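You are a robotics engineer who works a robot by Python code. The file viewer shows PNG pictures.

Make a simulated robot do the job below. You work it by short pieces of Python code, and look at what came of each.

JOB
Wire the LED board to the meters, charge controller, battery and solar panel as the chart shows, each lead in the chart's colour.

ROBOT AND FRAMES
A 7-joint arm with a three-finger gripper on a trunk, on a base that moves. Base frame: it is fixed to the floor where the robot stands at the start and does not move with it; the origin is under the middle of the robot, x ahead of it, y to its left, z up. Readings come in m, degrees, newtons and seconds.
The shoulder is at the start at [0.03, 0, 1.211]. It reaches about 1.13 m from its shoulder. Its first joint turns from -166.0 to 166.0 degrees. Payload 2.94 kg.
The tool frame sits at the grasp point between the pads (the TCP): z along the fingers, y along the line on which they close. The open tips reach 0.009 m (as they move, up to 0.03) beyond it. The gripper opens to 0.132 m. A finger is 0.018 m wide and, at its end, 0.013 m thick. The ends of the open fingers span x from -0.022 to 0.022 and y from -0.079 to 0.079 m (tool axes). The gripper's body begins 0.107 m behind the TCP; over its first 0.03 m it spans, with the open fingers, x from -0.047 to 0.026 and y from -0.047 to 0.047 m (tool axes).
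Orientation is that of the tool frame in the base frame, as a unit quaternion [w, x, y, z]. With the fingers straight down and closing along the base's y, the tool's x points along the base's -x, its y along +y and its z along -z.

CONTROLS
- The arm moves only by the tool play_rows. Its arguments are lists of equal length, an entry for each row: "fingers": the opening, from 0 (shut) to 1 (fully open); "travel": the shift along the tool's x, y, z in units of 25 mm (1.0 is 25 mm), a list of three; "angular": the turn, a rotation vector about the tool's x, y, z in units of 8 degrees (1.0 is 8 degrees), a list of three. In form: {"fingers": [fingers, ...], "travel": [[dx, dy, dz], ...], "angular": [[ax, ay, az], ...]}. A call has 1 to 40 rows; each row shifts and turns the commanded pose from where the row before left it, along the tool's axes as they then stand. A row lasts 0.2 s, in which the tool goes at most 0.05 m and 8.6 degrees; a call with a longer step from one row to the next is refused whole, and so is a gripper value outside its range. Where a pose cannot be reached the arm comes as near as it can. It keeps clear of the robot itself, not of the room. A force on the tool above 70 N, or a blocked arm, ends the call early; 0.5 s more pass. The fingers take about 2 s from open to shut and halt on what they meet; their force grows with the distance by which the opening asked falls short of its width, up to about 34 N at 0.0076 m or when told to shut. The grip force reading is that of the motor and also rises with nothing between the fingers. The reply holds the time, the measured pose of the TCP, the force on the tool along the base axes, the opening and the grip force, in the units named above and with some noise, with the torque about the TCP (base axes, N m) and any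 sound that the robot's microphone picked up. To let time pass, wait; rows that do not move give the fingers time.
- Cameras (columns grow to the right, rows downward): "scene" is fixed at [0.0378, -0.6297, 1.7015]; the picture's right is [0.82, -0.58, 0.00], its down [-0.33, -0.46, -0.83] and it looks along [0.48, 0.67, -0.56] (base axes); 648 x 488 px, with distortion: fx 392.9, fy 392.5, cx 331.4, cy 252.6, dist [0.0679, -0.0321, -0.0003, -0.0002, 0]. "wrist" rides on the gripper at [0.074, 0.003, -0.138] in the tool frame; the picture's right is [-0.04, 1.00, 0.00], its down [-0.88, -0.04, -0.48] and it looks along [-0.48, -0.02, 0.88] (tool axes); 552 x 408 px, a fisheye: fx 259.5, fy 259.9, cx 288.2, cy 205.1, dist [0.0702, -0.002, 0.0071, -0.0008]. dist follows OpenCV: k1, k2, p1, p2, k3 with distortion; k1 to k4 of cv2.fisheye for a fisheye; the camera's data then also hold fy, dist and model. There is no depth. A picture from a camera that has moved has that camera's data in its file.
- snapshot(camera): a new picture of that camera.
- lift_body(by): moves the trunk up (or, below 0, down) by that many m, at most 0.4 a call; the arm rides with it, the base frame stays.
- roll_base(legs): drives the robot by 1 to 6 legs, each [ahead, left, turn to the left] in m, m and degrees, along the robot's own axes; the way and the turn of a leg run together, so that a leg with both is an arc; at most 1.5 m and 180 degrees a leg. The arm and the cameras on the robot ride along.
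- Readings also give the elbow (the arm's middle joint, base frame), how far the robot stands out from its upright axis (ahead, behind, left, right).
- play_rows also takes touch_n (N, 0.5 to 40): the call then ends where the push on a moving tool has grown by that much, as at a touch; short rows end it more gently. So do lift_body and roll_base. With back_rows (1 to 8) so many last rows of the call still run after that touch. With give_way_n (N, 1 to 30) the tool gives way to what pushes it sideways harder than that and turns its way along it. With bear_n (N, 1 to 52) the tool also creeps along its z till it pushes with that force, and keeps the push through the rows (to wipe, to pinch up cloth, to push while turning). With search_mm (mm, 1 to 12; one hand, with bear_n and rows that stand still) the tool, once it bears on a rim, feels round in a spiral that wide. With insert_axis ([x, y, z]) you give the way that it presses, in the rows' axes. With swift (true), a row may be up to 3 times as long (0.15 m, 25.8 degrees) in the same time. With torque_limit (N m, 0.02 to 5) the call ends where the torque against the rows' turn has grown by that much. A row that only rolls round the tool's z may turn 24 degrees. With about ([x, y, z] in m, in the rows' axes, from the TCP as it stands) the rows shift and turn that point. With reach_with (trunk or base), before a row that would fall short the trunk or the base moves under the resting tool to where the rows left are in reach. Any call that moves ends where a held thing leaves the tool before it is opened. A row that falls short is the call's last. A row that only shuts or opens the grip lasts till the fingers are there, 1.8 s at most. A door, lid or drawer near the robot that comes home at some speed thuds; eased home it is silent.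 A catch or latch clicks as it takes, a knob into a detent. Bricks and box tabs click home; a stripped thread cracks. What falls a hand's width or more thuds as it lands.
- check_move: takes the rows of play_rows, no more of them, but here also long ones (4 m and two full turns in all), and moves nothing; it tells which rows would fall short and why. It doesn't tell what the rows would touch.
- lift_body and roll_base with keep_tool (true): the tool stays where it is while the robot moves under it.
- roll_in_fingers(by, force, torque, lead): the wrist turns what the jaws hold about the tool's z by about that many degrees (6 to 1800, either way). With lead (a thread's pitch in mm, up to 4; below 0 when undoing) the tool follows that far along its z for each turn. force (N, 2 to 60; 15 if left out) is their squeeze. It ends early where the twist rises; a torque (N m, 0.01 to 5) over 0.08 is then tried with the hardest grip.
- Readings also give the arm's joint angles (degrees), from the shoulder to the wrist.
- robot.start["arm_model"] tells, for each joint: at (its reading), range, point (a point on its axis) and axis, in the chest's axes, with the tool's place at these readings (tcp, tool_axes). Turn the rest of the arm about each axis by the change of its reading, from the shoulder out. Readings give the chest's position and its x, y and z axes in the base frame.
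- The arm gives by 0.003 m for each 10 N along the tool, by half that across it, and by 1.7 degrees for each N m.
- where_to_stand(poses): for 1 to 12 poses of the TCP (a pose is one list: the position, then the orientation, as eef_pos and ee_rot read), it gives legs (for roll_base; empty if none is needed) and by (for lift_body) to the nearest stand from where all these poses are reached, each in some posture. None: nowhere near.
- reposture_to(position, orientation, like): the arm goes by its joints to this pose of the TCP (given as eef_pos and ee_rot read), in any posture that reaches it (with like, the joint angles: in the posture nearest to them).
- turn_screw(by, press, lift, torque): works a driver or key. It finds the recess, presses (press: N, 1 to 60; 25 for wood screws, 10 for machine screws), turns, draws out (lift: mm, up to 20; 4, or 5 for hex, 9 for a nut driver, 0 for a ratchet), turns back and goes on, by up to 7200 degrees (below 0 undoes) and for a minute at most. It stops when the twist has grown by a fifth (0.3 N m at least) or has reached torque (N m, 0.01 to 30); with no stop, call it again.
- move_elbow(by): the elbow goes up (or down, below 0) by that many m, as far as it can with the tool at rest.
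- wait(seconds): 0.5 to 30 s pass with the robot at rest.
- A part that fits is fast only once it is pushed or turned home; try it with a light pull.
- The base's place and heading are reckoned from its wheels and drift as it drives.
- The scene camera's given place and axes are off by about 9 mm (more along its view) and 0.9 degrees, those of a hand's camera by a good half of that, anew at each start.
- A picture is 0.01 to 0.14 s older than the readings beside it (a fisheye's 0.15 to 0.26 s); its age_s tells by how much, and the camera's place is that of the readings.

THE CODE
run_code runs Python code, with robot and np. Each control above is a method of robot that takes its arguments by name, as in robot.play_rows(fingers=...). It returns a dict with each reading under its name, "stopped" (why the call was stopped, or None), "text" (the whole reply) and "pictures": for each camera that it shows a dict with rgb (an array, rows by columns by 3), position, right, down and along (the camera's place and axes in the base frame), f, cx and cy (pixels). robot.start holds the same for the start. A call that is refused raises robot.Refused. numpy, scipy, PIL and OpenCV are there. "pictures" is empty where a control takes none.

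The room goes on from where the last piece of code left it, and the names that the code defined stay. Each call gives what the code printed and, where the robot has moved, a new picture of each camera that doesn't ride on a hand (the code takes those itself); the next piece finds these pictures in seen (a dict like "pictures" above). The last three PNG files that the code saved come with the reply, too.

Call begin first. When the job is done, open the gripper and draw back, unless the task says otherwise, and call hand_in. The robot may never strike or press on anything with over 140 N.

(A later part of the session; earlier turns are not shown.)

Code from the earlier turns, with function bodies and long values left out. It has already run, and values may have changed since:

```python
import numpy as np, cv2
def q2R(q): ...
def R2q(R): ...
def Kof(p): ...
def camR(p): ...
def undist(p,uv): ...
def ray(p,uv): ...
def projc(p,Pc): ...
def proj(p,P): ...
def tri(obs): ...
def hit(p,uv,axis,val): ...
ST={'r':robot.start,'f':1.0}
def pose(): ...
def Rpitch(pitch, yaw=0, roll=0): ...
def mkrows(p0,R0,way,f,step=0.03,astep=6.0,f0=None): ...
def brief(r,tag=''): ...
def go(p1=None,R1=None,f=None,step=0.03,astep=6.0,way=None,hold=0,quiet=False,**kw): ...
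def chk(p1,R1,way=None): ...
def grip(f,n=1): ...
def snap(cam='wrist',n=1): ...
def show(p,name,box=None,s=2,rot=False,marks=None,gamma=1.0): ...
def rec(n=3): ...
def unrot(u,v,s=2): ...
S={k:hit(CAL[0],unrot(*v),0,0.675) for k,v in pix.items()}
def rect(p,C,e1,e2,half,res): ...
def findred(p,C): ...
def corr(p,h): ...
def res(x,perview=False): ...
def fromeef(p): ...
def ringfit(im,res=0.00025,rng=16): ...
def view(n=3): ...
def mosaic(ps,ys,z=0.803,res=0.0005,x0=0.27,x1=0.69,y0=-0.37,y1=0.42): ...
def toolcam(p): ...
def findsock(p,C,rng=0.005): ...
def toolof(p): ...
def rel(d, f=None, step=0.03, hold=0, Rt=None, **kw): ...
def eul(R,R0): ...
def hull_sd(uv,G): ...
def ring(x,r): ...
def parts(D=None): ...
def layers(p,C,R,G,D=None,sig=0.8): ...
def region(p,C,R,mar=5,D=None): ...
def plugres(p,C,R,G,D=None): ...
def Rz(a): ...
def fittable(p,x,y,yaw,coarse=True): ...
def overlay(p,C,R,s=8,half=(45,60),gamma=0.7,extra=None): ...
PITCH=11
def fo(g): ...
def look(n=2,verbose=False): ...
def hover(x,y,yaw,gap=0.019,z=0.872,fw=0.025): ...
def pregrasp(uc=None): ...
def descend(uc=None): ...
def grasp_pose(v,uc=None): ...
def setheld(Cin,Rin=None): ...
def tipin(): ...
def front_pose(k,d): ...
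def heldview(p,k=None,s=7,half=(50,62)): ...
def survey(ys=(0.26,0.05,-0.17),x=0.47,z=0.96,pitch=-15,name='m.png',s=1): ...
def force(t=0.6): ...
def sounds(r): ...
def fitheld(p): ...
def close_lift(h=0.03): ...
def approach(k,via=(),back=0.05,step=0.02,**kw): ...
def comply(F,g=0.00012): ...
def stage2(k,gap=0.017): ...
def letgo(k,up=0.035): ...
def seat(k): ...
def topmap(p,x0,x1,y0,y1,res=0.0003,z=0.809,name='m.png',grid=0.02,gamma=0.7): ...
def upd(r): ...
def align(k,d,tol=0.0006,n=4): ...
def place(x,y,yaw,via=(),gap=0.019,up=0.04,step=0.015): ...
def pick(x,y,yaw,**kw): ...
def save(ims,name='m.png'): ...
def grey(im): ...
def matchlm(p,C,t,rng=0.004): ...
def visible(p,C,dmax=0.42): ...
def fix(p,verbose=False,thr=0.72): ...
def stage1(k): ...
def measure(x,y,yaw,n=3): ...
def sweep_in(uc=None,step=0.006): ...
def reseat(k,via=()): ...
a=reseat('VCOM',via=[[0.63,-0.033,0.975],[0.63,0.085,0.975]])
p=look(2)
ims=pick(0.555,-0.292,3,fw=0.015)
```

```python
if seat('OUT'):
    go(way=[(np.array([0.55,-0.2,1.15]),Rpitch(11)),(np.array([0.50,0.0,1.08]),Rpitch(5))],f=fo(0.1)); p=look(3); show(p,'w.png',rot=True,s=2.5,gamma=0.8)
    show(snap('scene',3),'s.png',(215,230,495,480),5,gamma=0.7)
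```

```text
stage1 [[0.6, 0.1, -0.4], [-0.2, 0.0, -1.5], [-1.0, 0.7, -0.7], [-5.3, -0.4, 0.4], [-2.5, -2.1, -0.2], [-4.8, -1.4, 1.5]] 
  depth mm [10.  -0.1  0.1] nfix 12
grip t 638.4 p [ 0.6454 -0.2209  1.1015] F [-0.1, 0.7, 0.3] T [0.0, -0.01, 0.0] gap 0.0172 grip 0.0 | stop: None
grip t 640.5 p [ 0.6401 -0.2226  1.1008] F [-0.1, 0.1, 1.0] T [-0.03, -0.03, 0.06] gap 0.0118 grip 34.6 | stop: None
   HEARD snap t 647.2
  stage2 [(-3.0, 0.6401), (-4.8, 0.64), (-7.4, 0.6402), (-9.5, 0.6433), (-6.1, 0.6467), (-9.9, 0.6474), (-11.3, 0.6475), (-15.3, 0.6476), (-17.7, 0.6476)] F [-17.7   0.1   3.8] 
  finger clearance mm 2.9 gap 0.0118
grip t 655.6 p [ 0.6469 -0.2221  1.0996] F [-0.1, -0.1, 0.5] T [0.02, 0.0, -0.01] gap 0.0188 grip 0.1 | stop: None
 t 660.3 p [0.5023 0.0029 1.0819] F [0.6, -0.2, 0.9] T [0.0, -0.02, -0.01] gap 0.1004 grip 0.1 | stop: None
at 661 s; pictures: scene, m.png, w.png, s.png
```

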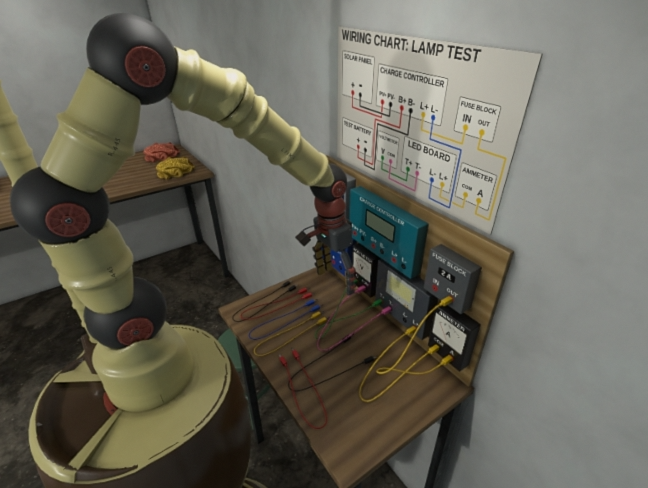

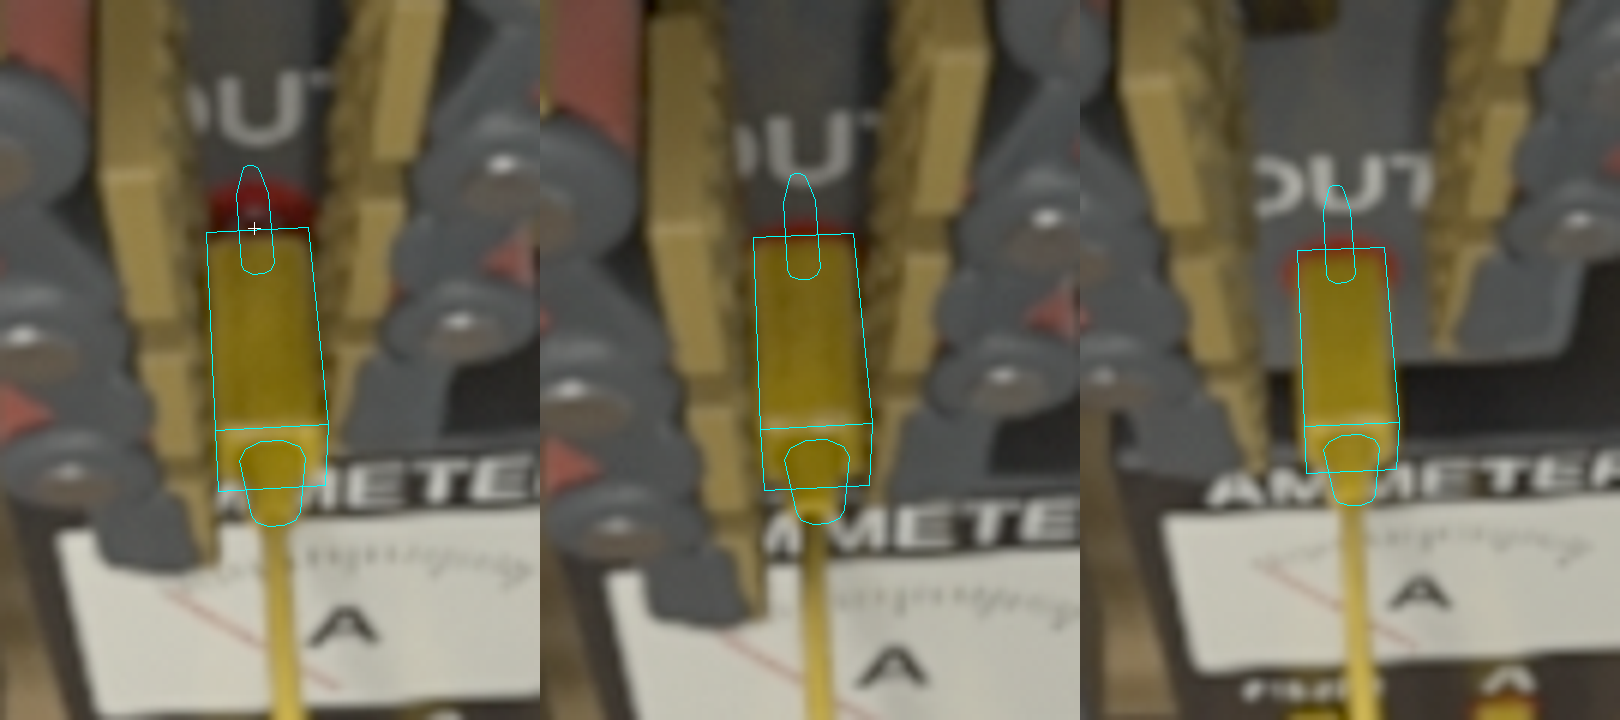

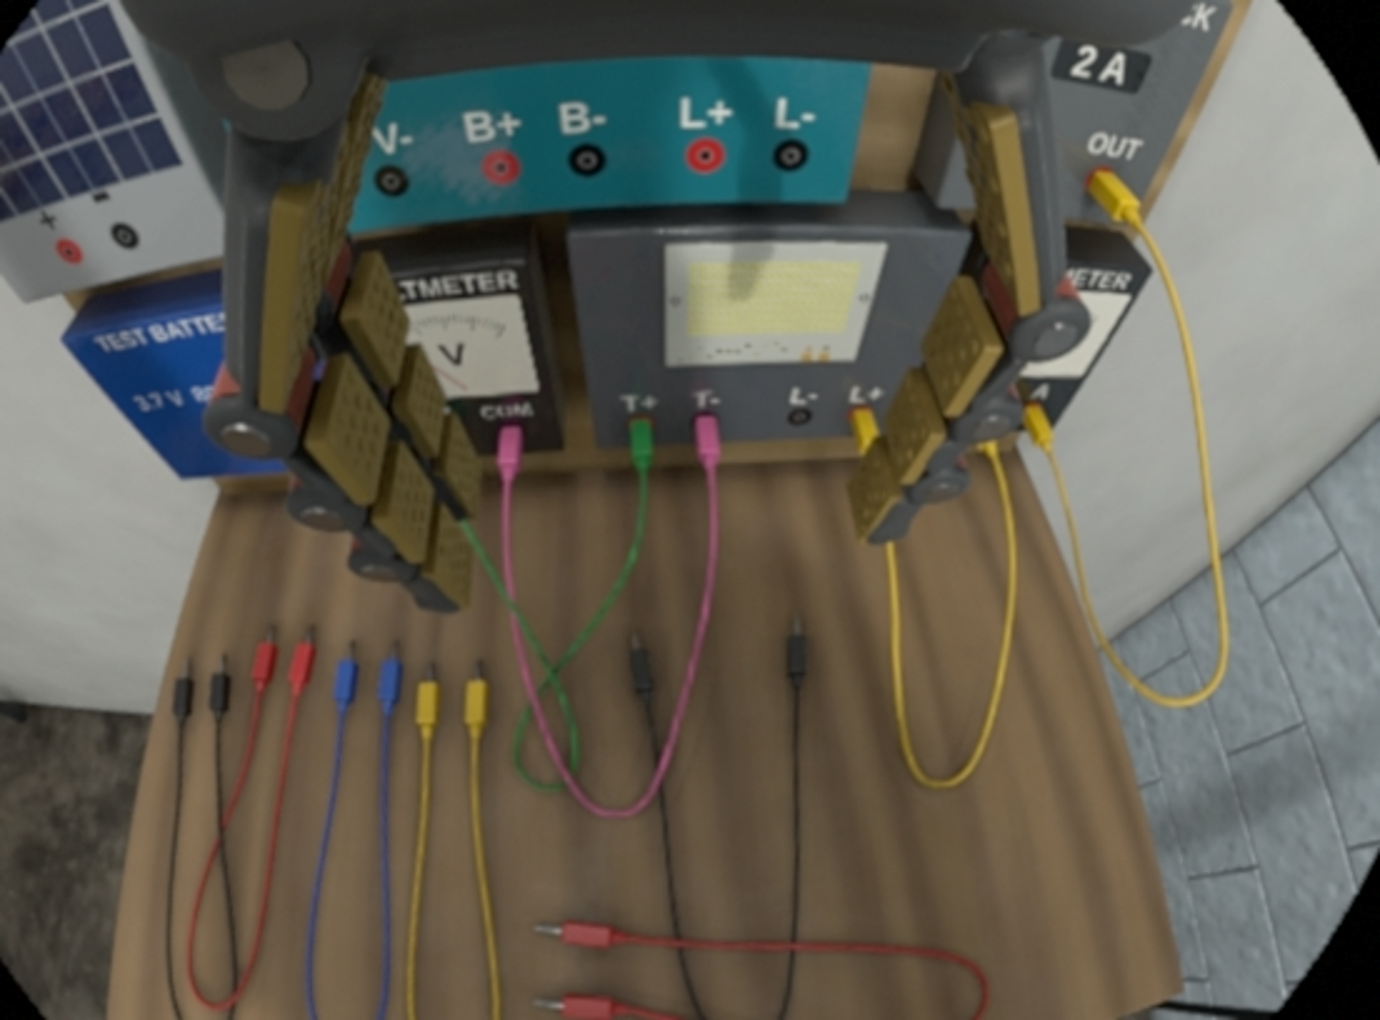

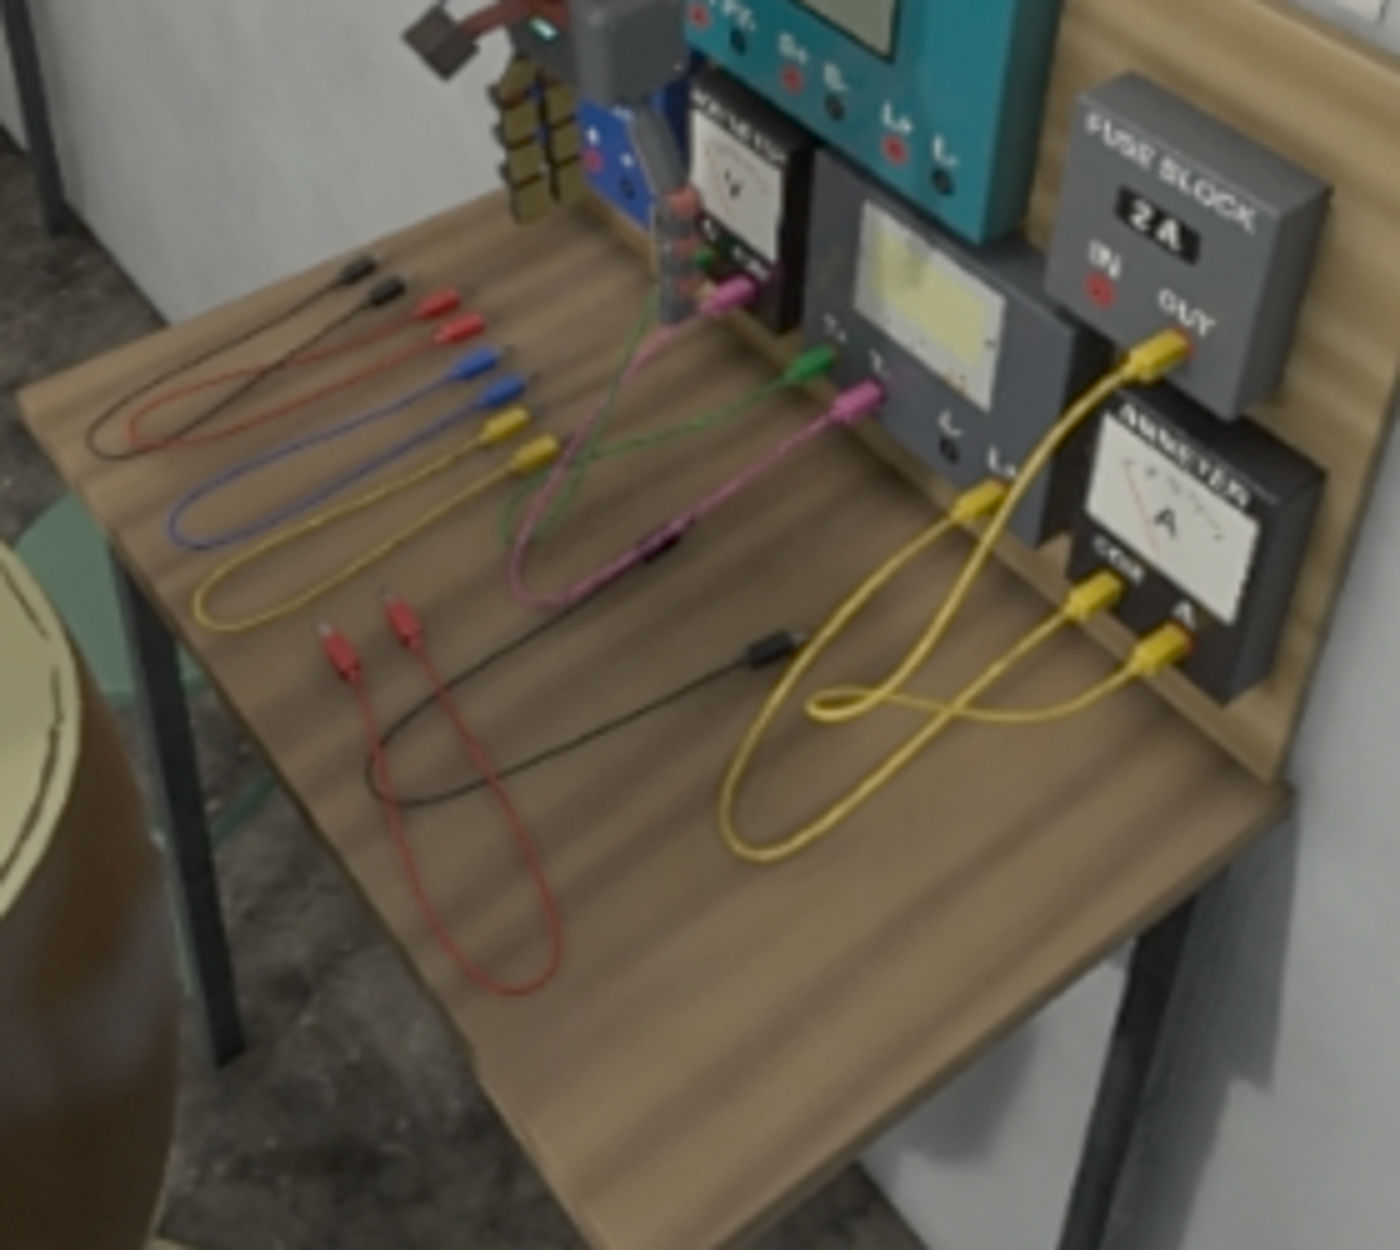

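```python
go([0.55,-0.08,0.96],Rpitch(11),f=fo(0.019),hold=3)
ims=pick(0.555,-0.0885,-8,fw=0.02)
if ims:
    ims.append(place(0.405,-0.265,-88,via=[[0.51,-0.085,0.90,-10],[0.44,-0.12,0.91,-45],[0.41,-0.21,0.89,-85]])); save(ims)
    print(ST['r']['joint angles'])
    go([0.41,-0.2,0.96],Rpitch(5,-50)); go([0.45,-0.08,1.0],Rpitch(-10),f=fo(0.11)); p=look(3); topmap(p,0.29,0.62,-0.33,0.12,name='t.png')
```

```text
t 663.5 p [ 0.5521 -0.0822  0.9572] F [0.5, 0.7, 0.7] T [-0.03, 0.0, -0.01] gap 0.0192 grip 0.1 | stop: None
plug [ 0.5554 -0.0881 -8.6486] rms 4.9 nfix 9
pregrasp err mm [ 0.7  1.6 -0.1] nfix 3
 t 670.8 p [ 0.5456 -0.085   0.8319] F [-0.1, -1.0, 1.7] T [0.01, 0.0, 0.03] gap 0.0192 grip 0.0 | stop: stopped in row 15: the force on the tool changed by as much as was asked; the commanded pose now lies on the row's line, as far along as the tool got
down err mm [-0.2  1.1  0.3] eef z 0.8319
grip t 672.7 p [ 0.5459 -0.0848  0.832 ] F [0.2, -0.4, 1.9] T [-0.01, -0.01, 0.02] gap 0.012 grip 33.7 | stop: None
held: du mm -1.5 rms 3.1 gap 0.012
 t 681.7 p [ 0.406  -0.2581  0.833 ] F [0.2, -0.6, 0.4] T [-0.06, -0.04, -0.02] gap 0.012 grip 34.6 | stop: stopped in row 7: the force on the tool changed by as much as was asked; the commanded pose now lies on the row's line, as far along as the tool got
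grip t 682.7 p [ 0.4061 -0.2581  0.8334] F [-0.3, -0.2, -0.4] T [-0.03, -0.02, 0.03] gap 0.0193 grip 0.1 | stop: None
[28.9, -2.1, 67.5, 89.4, -25.7, 21.6, 82.8]
 t 686.8 p [ 0.4085 -0.2019  0.9599] F [0.4, -0.4, -0.5] T [0.01, -0.03, -0.04] gap 0.0193 grip 0.1 | stop: None
 t 689.2 p [ 0.4515 -0.0792  1.0009] F [0.4, -0.2, 0.5] T [0.04, -0.01, -0.01] gap 0.1103 grip 0.1 | stop: None
map: x=0.6200-row*0.0003, y=0.1200-col*0.0003
at 690 s; pictures: scene, m.png, t.png
```

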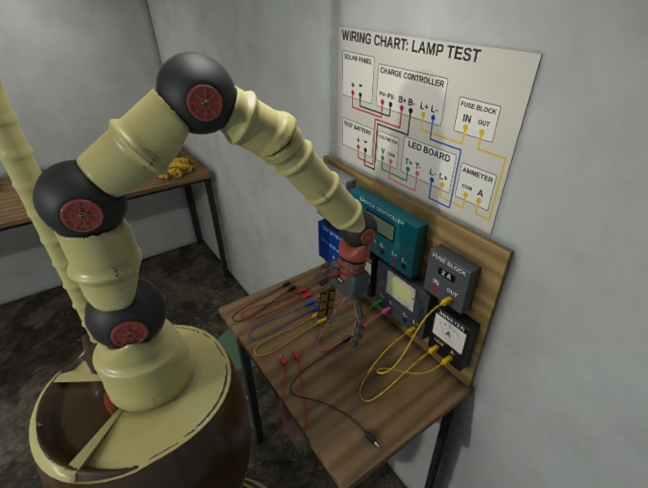

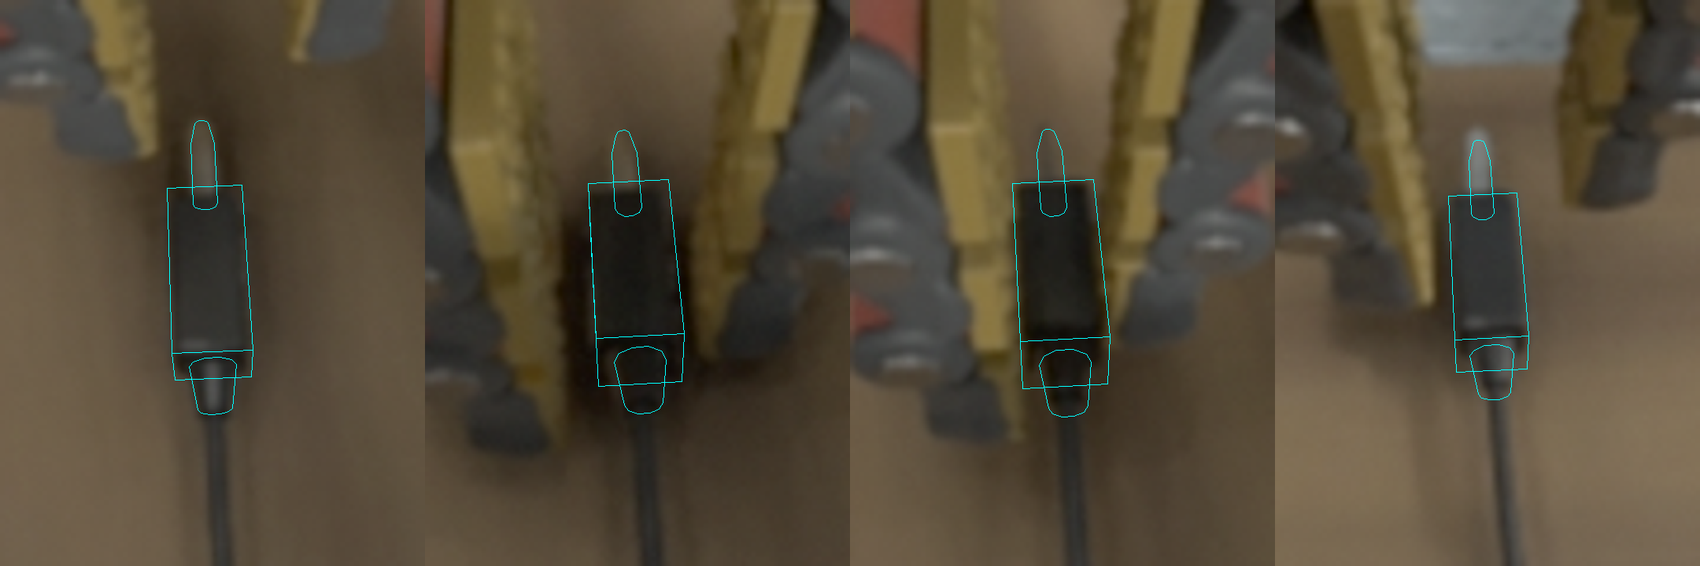

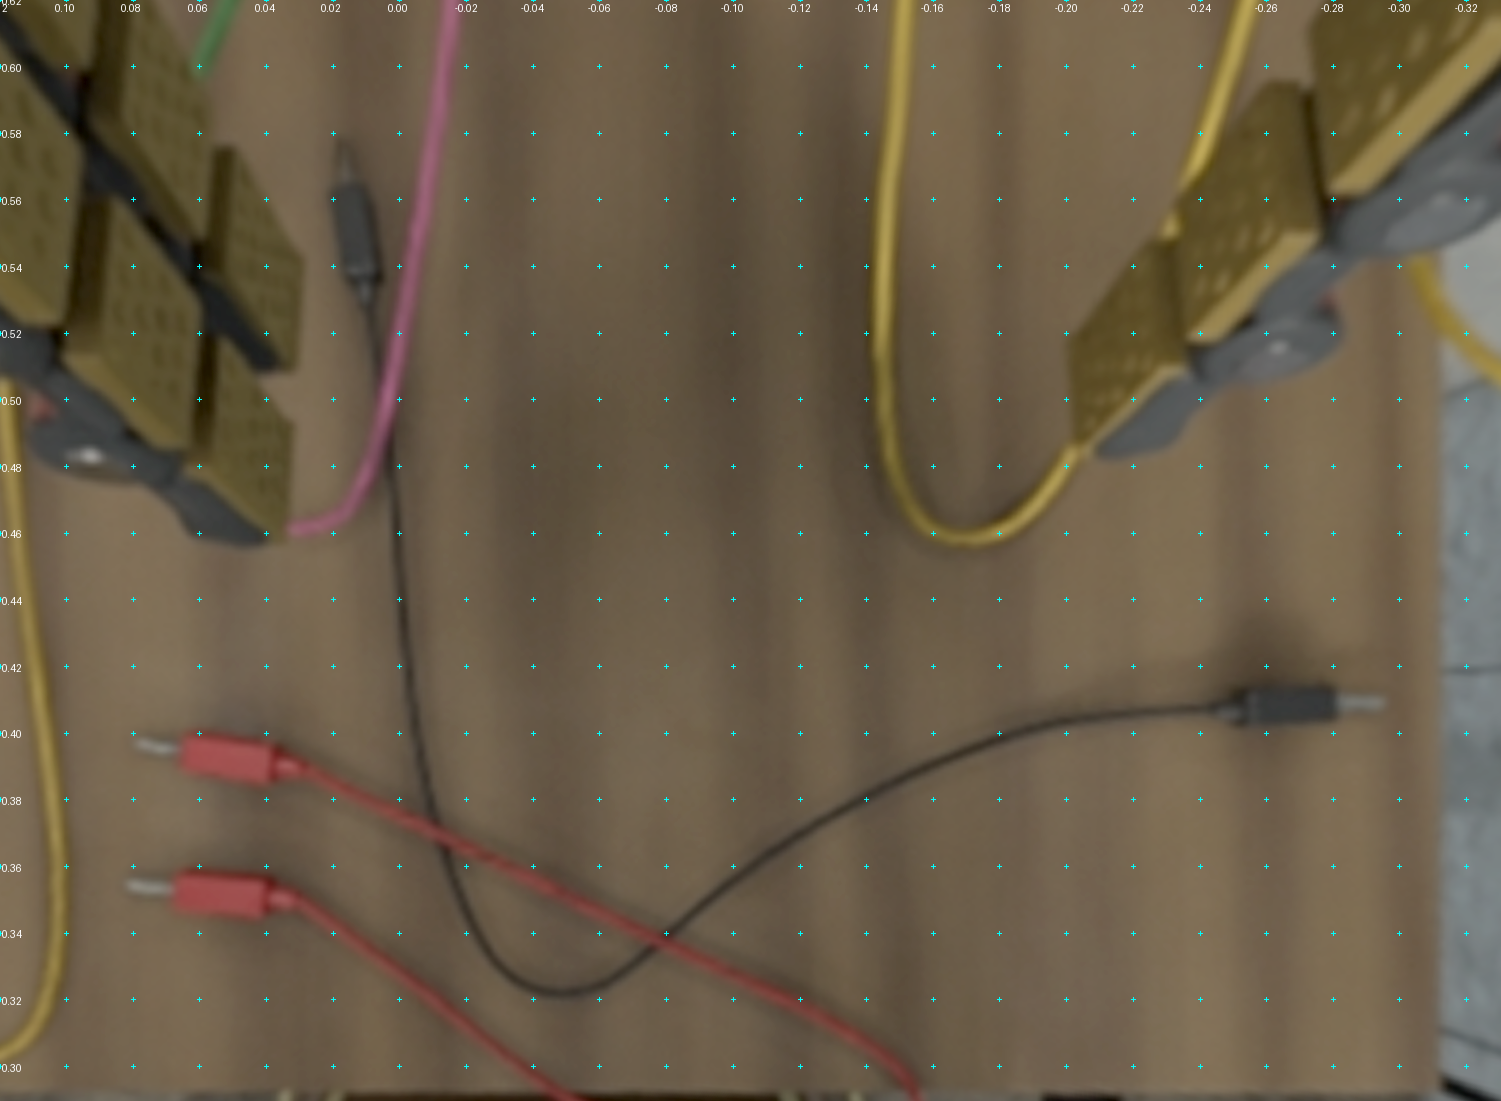

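```python
go([0.56,0.18,0.97],Rpitch(11),f=fo(0.019),hold=3)
ims=pick(0.553,0.1805,0,fw=0.025)
if ims:
    ims.append(approach('LL-',via=[[0.53,0.17,0.93],[0.53,0.10,0.965],[0.56,-0.06,0.965],[0.59,-0.093,0.955]],back=0.025,step=0.015)); save(ims,'a.png'); show(ST['pv'],'w.png',rot=True,gamma=0.8)
    show(snap('scene',3),'s.png',(215,230,495,480),5,gamma=0.7)
```

```text
t 693.2 p [0.5591 0.1777 0.9669] F [1.0, 0.6, -0.6] T [0.05, 0.02, -0.01] gap 0.0183 grip 0.1 | stop: None
plug [0.5495 0.1806 0.1057] rms 4.7 nfix 8
pregrasp err mm [ 0.6 -1.  -0.3] nfix 4
 t 701.2 p [0.5406 0.1854 0.8333] F [-0.5, 0.4, -0.6] T [0.04, 0.0, 0.01] gap 0.0183 grip 0.0 | stop: stopped in row 14: the force on the tool changed by as much as was asked; the commanded pose now lies on the row's line, as far along as the tool got
down err mm [1.  1.9 0.4] eef z 0.8334
grip t 703.1 p [0.5403 0.1845 0.833 ] F [0.0, -0.3, -0.3] T [-0.03, -0.02, 0.0] gap 0.0121 grip 33.3 | stop: None
held: du mm -1.0 rms 5.4 gap 0.0121
  joints [9.8, 15.6, 45.5, 83.6, 5.1, 24.2, -14.5] F [0.7, -0.2, -0.5]
  align LL- tip err mm [ 5.4 -0.3  2.3] deg [-0.1  0.3 -0.3] nfix 19
  align LL- tip err mm [ 0.4 -0.4 -1. ] deg [-0.1  0.2 -0.2] nfix 18
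  align LL- tip err mm [ 0.4 -0.4 -1. ] deg [-0.1  0.2 -0.2] nfix 18
  align LL- tip err mm [-0.4  0.6  0.1] deg [-0.1  0.3 -0.3] nfix 18
at 716 s; pictures: scene, a.png, w.png, s.png
```

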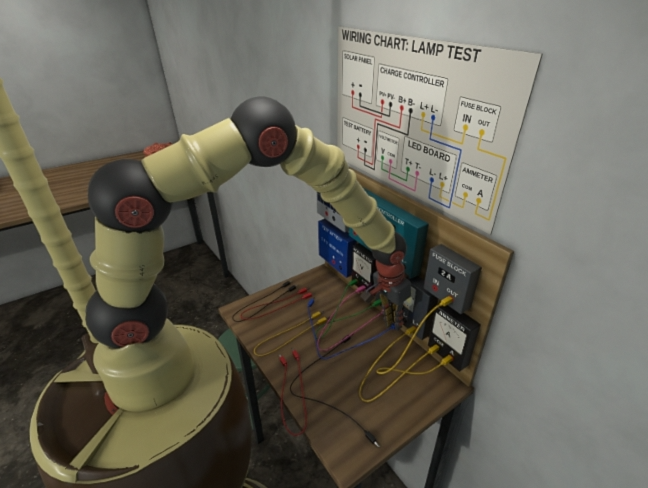

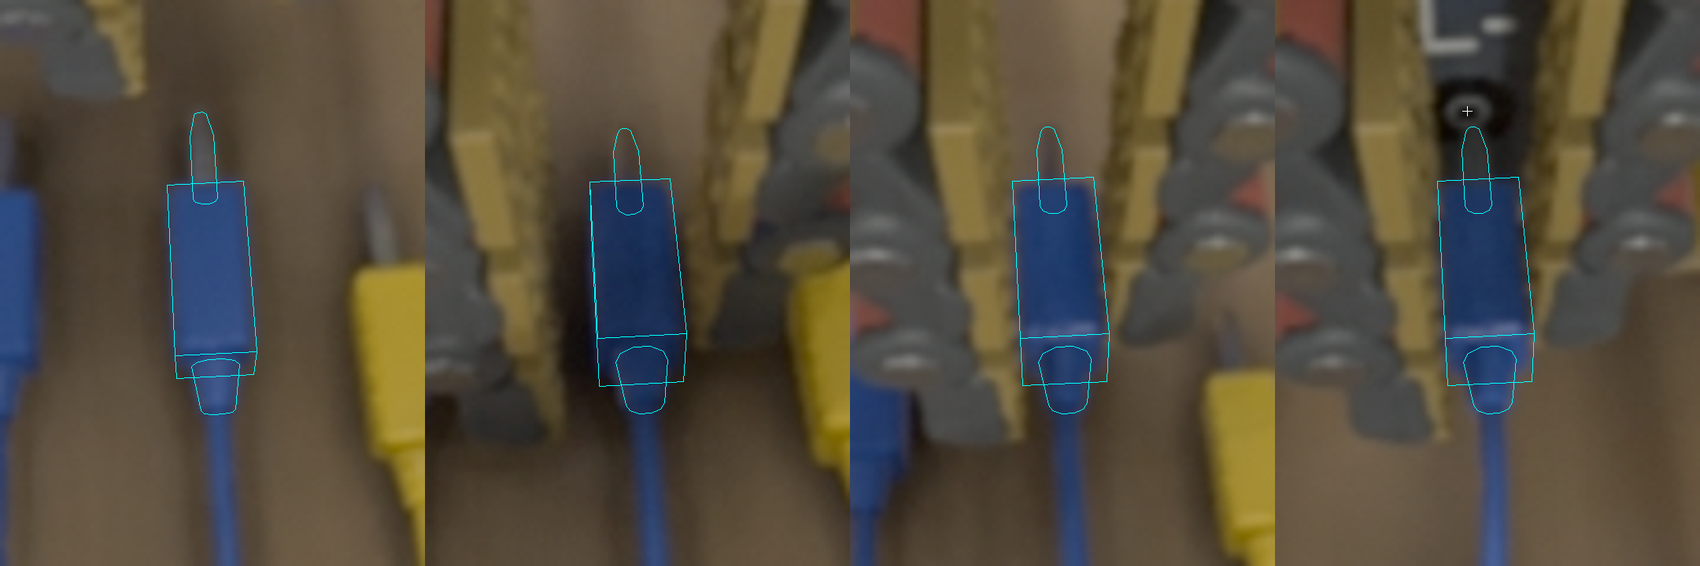

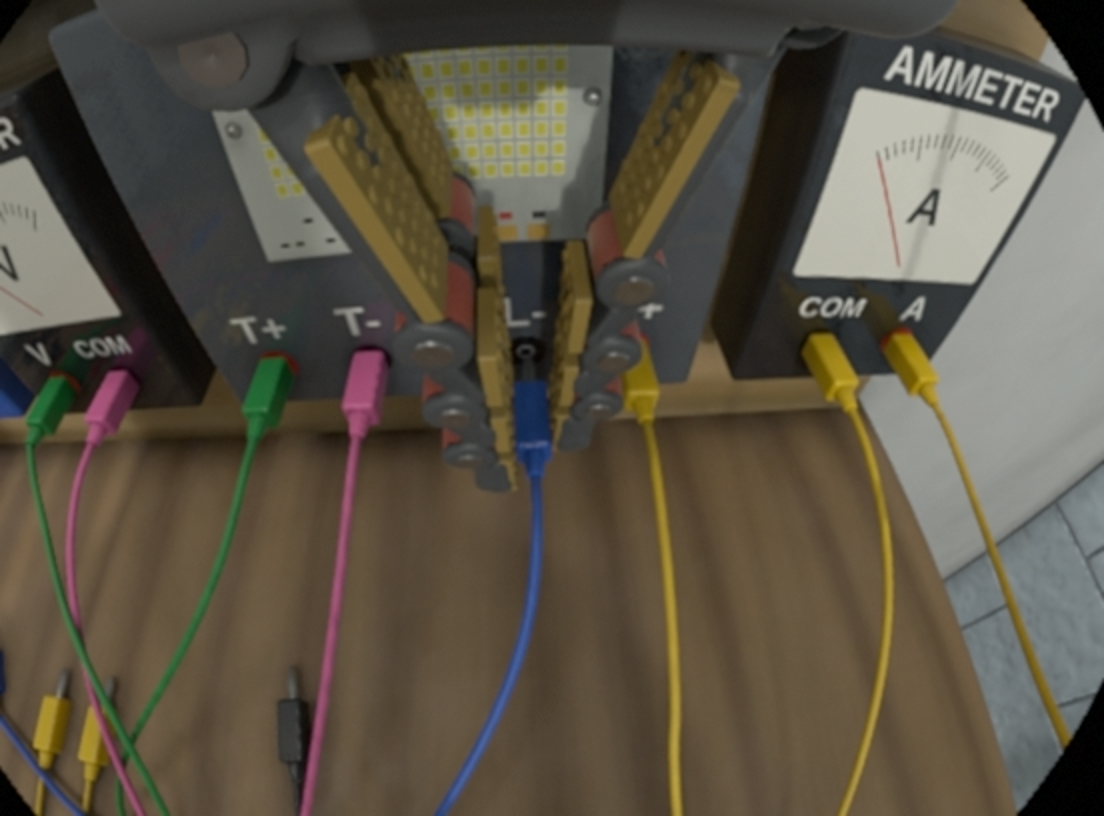

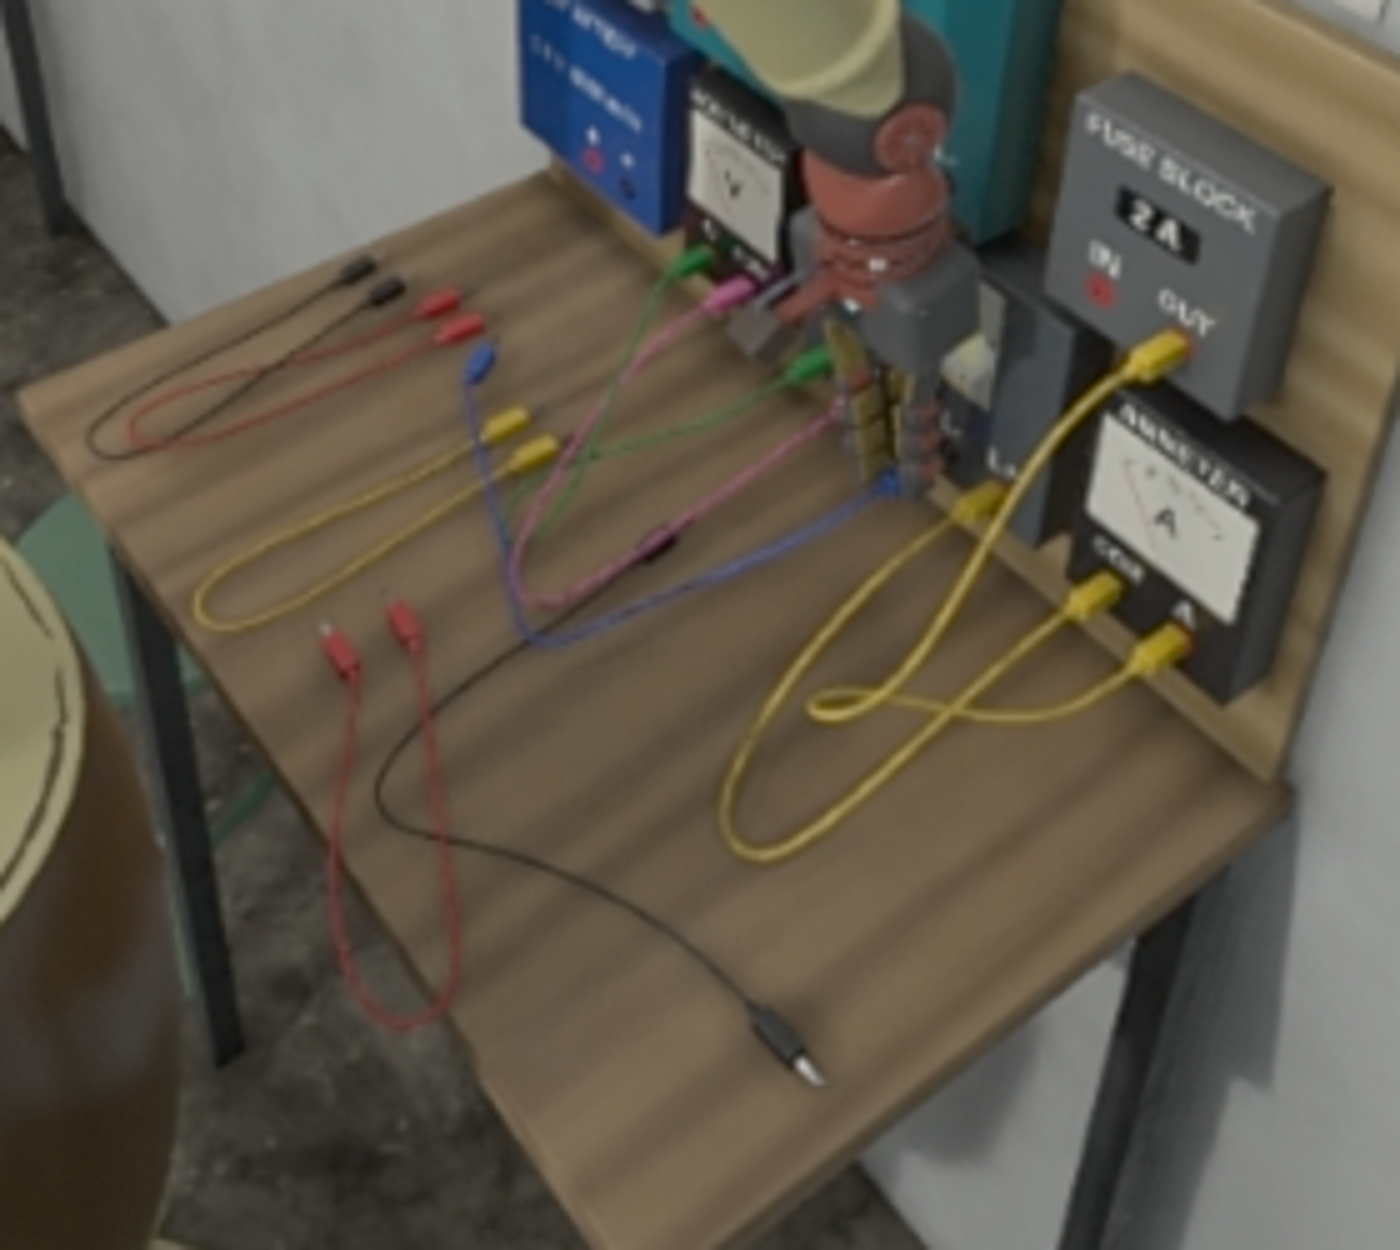

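```python
rel([0,0.0003,0],quiet=True)
if seat('LL-'):
    go(way=[(np.array([0.59,-0.09,0.985]),Rpitch(11)),(np.array([0.58,0.21,0.97]),Rpitch(0))]); p=look(3); topmap(p,0.42,0.62,0.0,0.38,name='t.png')
```

```text
stage1 [[-0.3, 0.9, 0.9], [0.1, 0.9, -0.9], [-2.2, 1.2, 1.2], [-3.0, -0.5, 1.7], [-2.0, -0.2, 0.5]] 
  depth mm [ 8.5 -0.2 -0.3] nfix 17
grip t 727.6 p [ 0.6475 -0.0938  0.9264] F [-0.3, -0.1, -0.3] T [0.01, 0.02, 0.01] gap 0.0169 grip 0.0 | stop: None
grip t 729.9 p [ 0.6383 -0.0921  0.9255] F [0.4, 0.7, -1.0] T [0.01, 0.01, 0.03] gap 0.0115 grip 34.5 | stop: None
   HEARD snap t 736.3
  stage2 [(-5.1, 0.6388), (-6.2, 0.6401), (-8.2, 0.6403), (-10.4, 0.6418), (-7.4, 0.6442), (-8.7, 0.6445), (-8.8, 0.6452), (-13.7, 0.6453), (-14.7, 0.6454), (-19.8, 0.6455)] F [-19.8   0.    3.2] 
  finger clearance mm 3.8 gap 0.0115
grip t 746.2 p [ 0.645  -0.0935  0.9261] F [0.0, -0.5, -0.8] T [0.0, 0.01, 0.04] gap 0.0189 grip 0.0 | stop: None
 t 751.0 p [0.5796 0.2107 0.9699] F [-0.7, -0.5, -0.3] T [0.03, -0.05, 0.0] gap 0.0189 grip 0.1 | stop: None
map: x=0.6199-row*0.0003, y=0.3799-col*0.0003
at 752 s; pictures: scene, m.png, w.png, t.png
```

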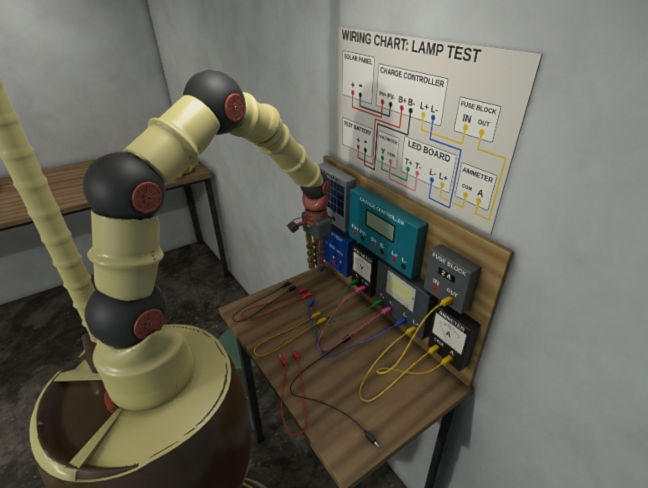

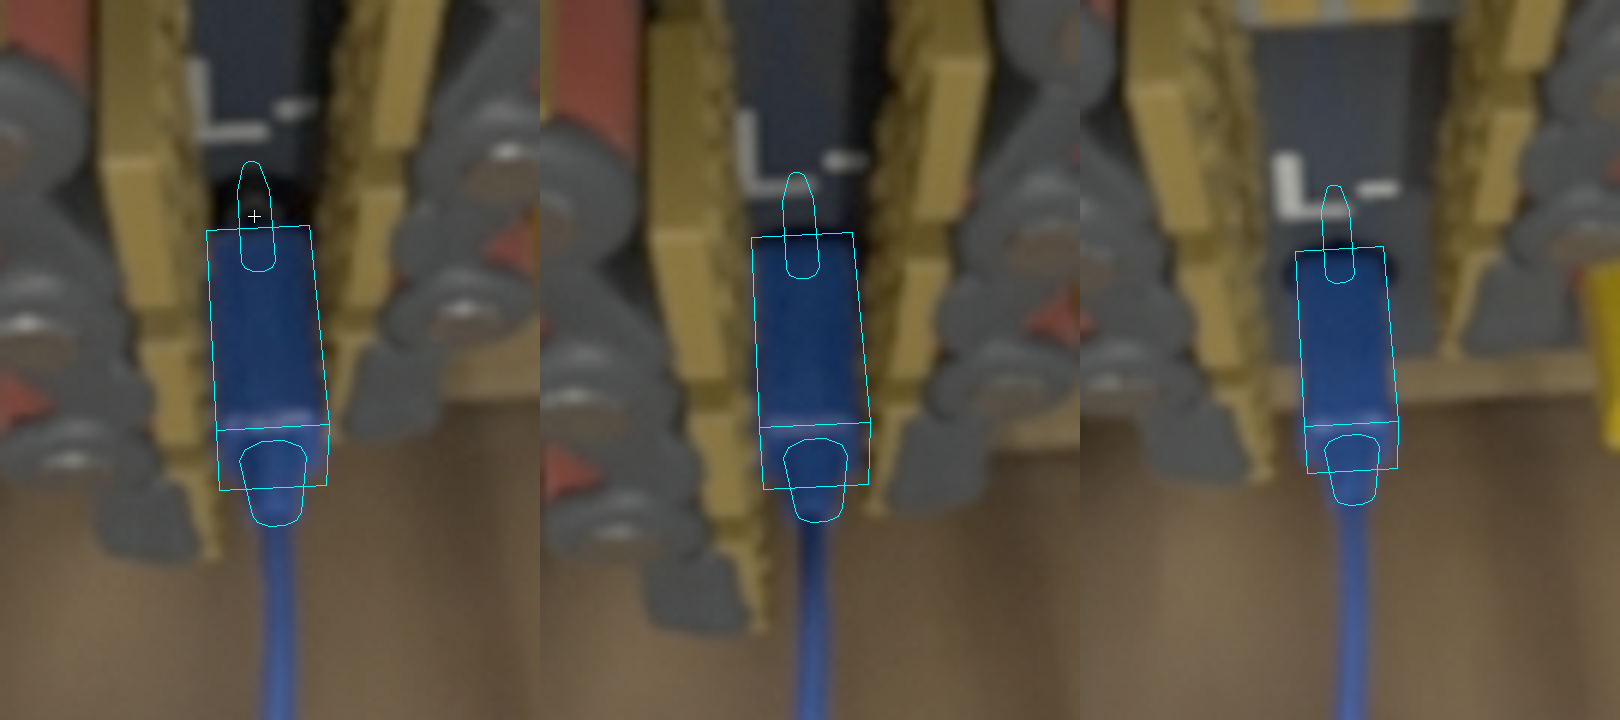

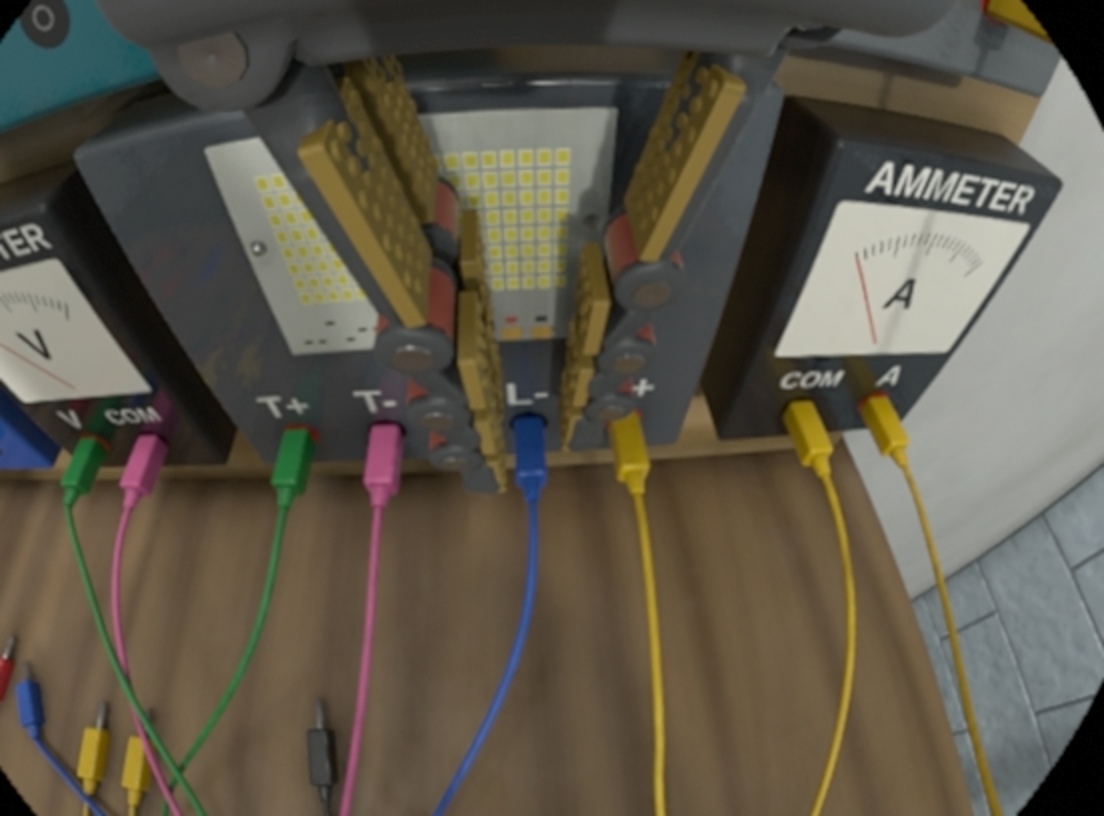

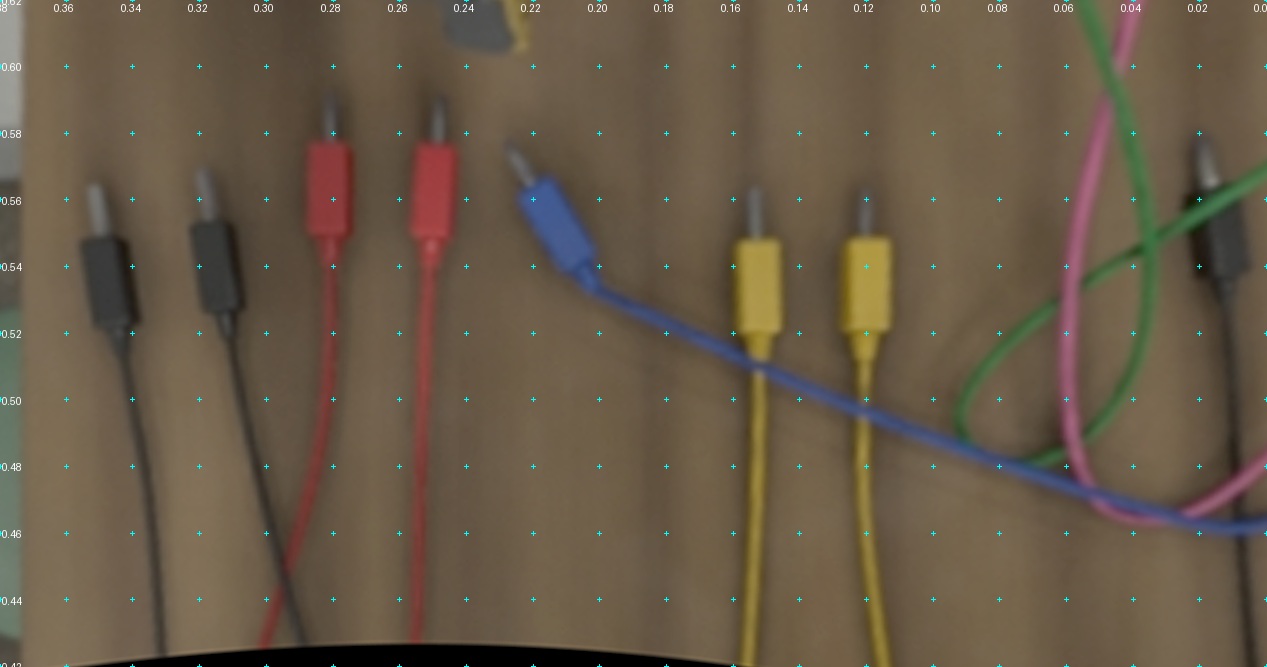

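```python
a=hover(0.5515,0.213,31,gap=0.017); b=pregrasp(); save([a,b])
```

```text
plug [ 0.552   0.2135 31.3544] rms 4.9 nfix 5
pregrasp err mm [ 1.1 -1.4  1.1] nfix 4
at 756 s; pictures: scene, m.png
```

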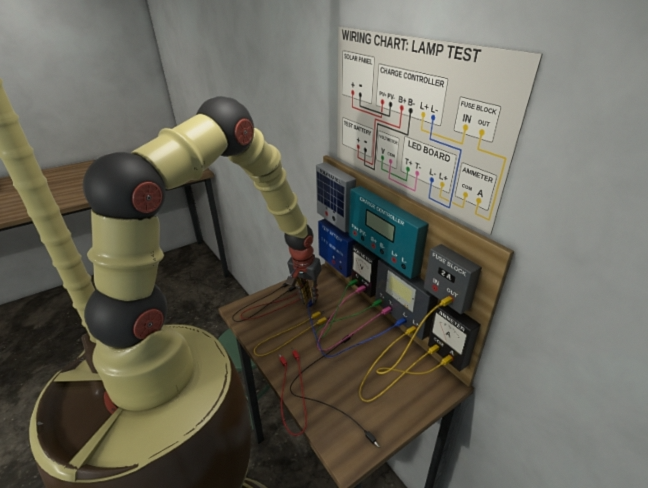

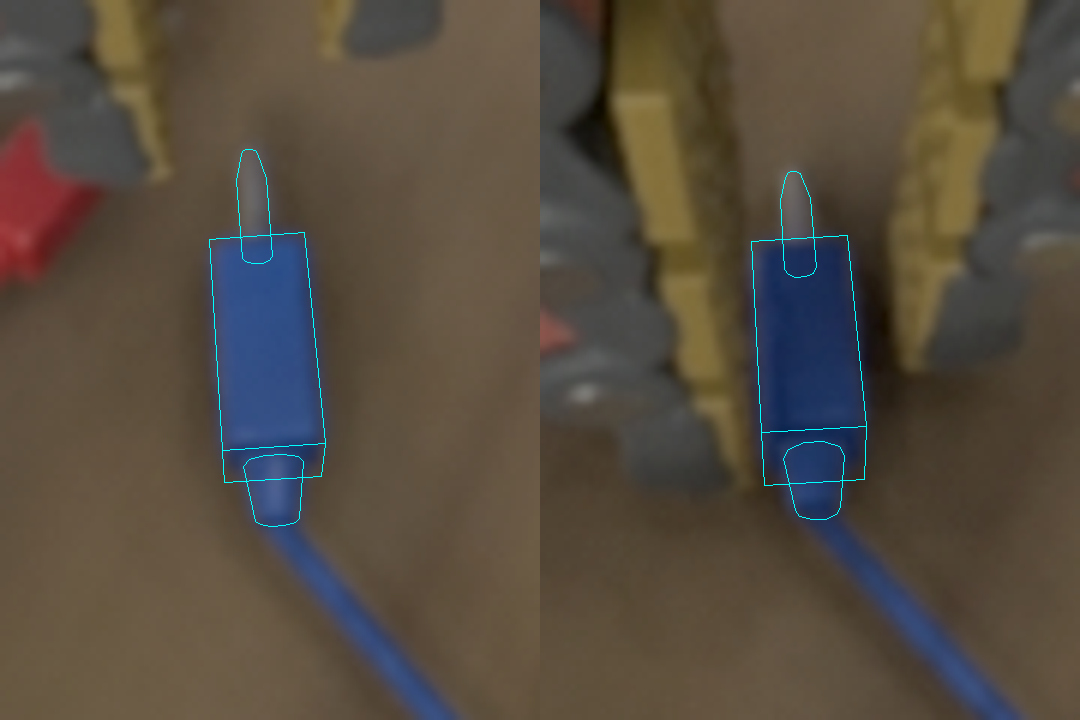

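```python
a=descend()
if ST['pv']['tp'][2]<0.8345:
    b=close_lift()
    go([0.53,0.18,0.98],Rpitch(11,20),step=0.015)
    c=approach('CL-',via=[[0.54,0.05,1.08]]); save([a,b,c],'a.png')
    if abs(ST['r']['finger_gap']-0.012)<0.001: seat('CL-')
else: save([a])
```

```text
t 759.9 p [0.5443 0.2126 0.8318] F [-0.3, -0.8, 0.5] T [0.01, 0.04, 0.03] gap 0.0168 grip 0.0 | stop: stopped in row 15: the force on the tool changed by as much as was asked; the commanded pose now lies on the row's line, as far along as the tool got
down err mm [ 0.1  1.2 -0.3] eef z 0.8318
grip t 761.6 p [0.5444 0.2127 0.8319] F [-0.4, 0.4, 0.3] T [0.0, 0.0, -0.01] gap 0.0121 grip 33.7 | stop: None
held: du mm -1.5 rms 8.6 gap 0.0121
 t 765.5 p [0.5304 0.1792 0.9806] F [-0.5, -0.5, -0.7] T [0.01, 0.01, -0.02] gap 0.0121 grip 33.7 | stop: None
  joints [6.6, 4.8, 34.4, 88.3, 1.9, 41.3, -8.2] F [-1.0, 0.8, -0.6]
  align CL- tip err mm [ 4.7 -0.5  1. ] deg [ 0.   0.  -0.3] nfix 41
  align CL- tip err mm [-0.3  0.4 -0.4] deg [ 0.   0.  -0.3] nfix 36
  stage1 [[-0.4, 0.4, 0.2], [-3.0, 0.9, 1.5], [-2.4, 0.6, -1.2], [-3.2, 1.3, 1.0], [-2.6, 1.2, -0.9]] 
  depth mm [ 6.8 -0.2  0. ] nfix 35
NOT IN
at 782 s; pictures: scene, a.png, m.png
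```

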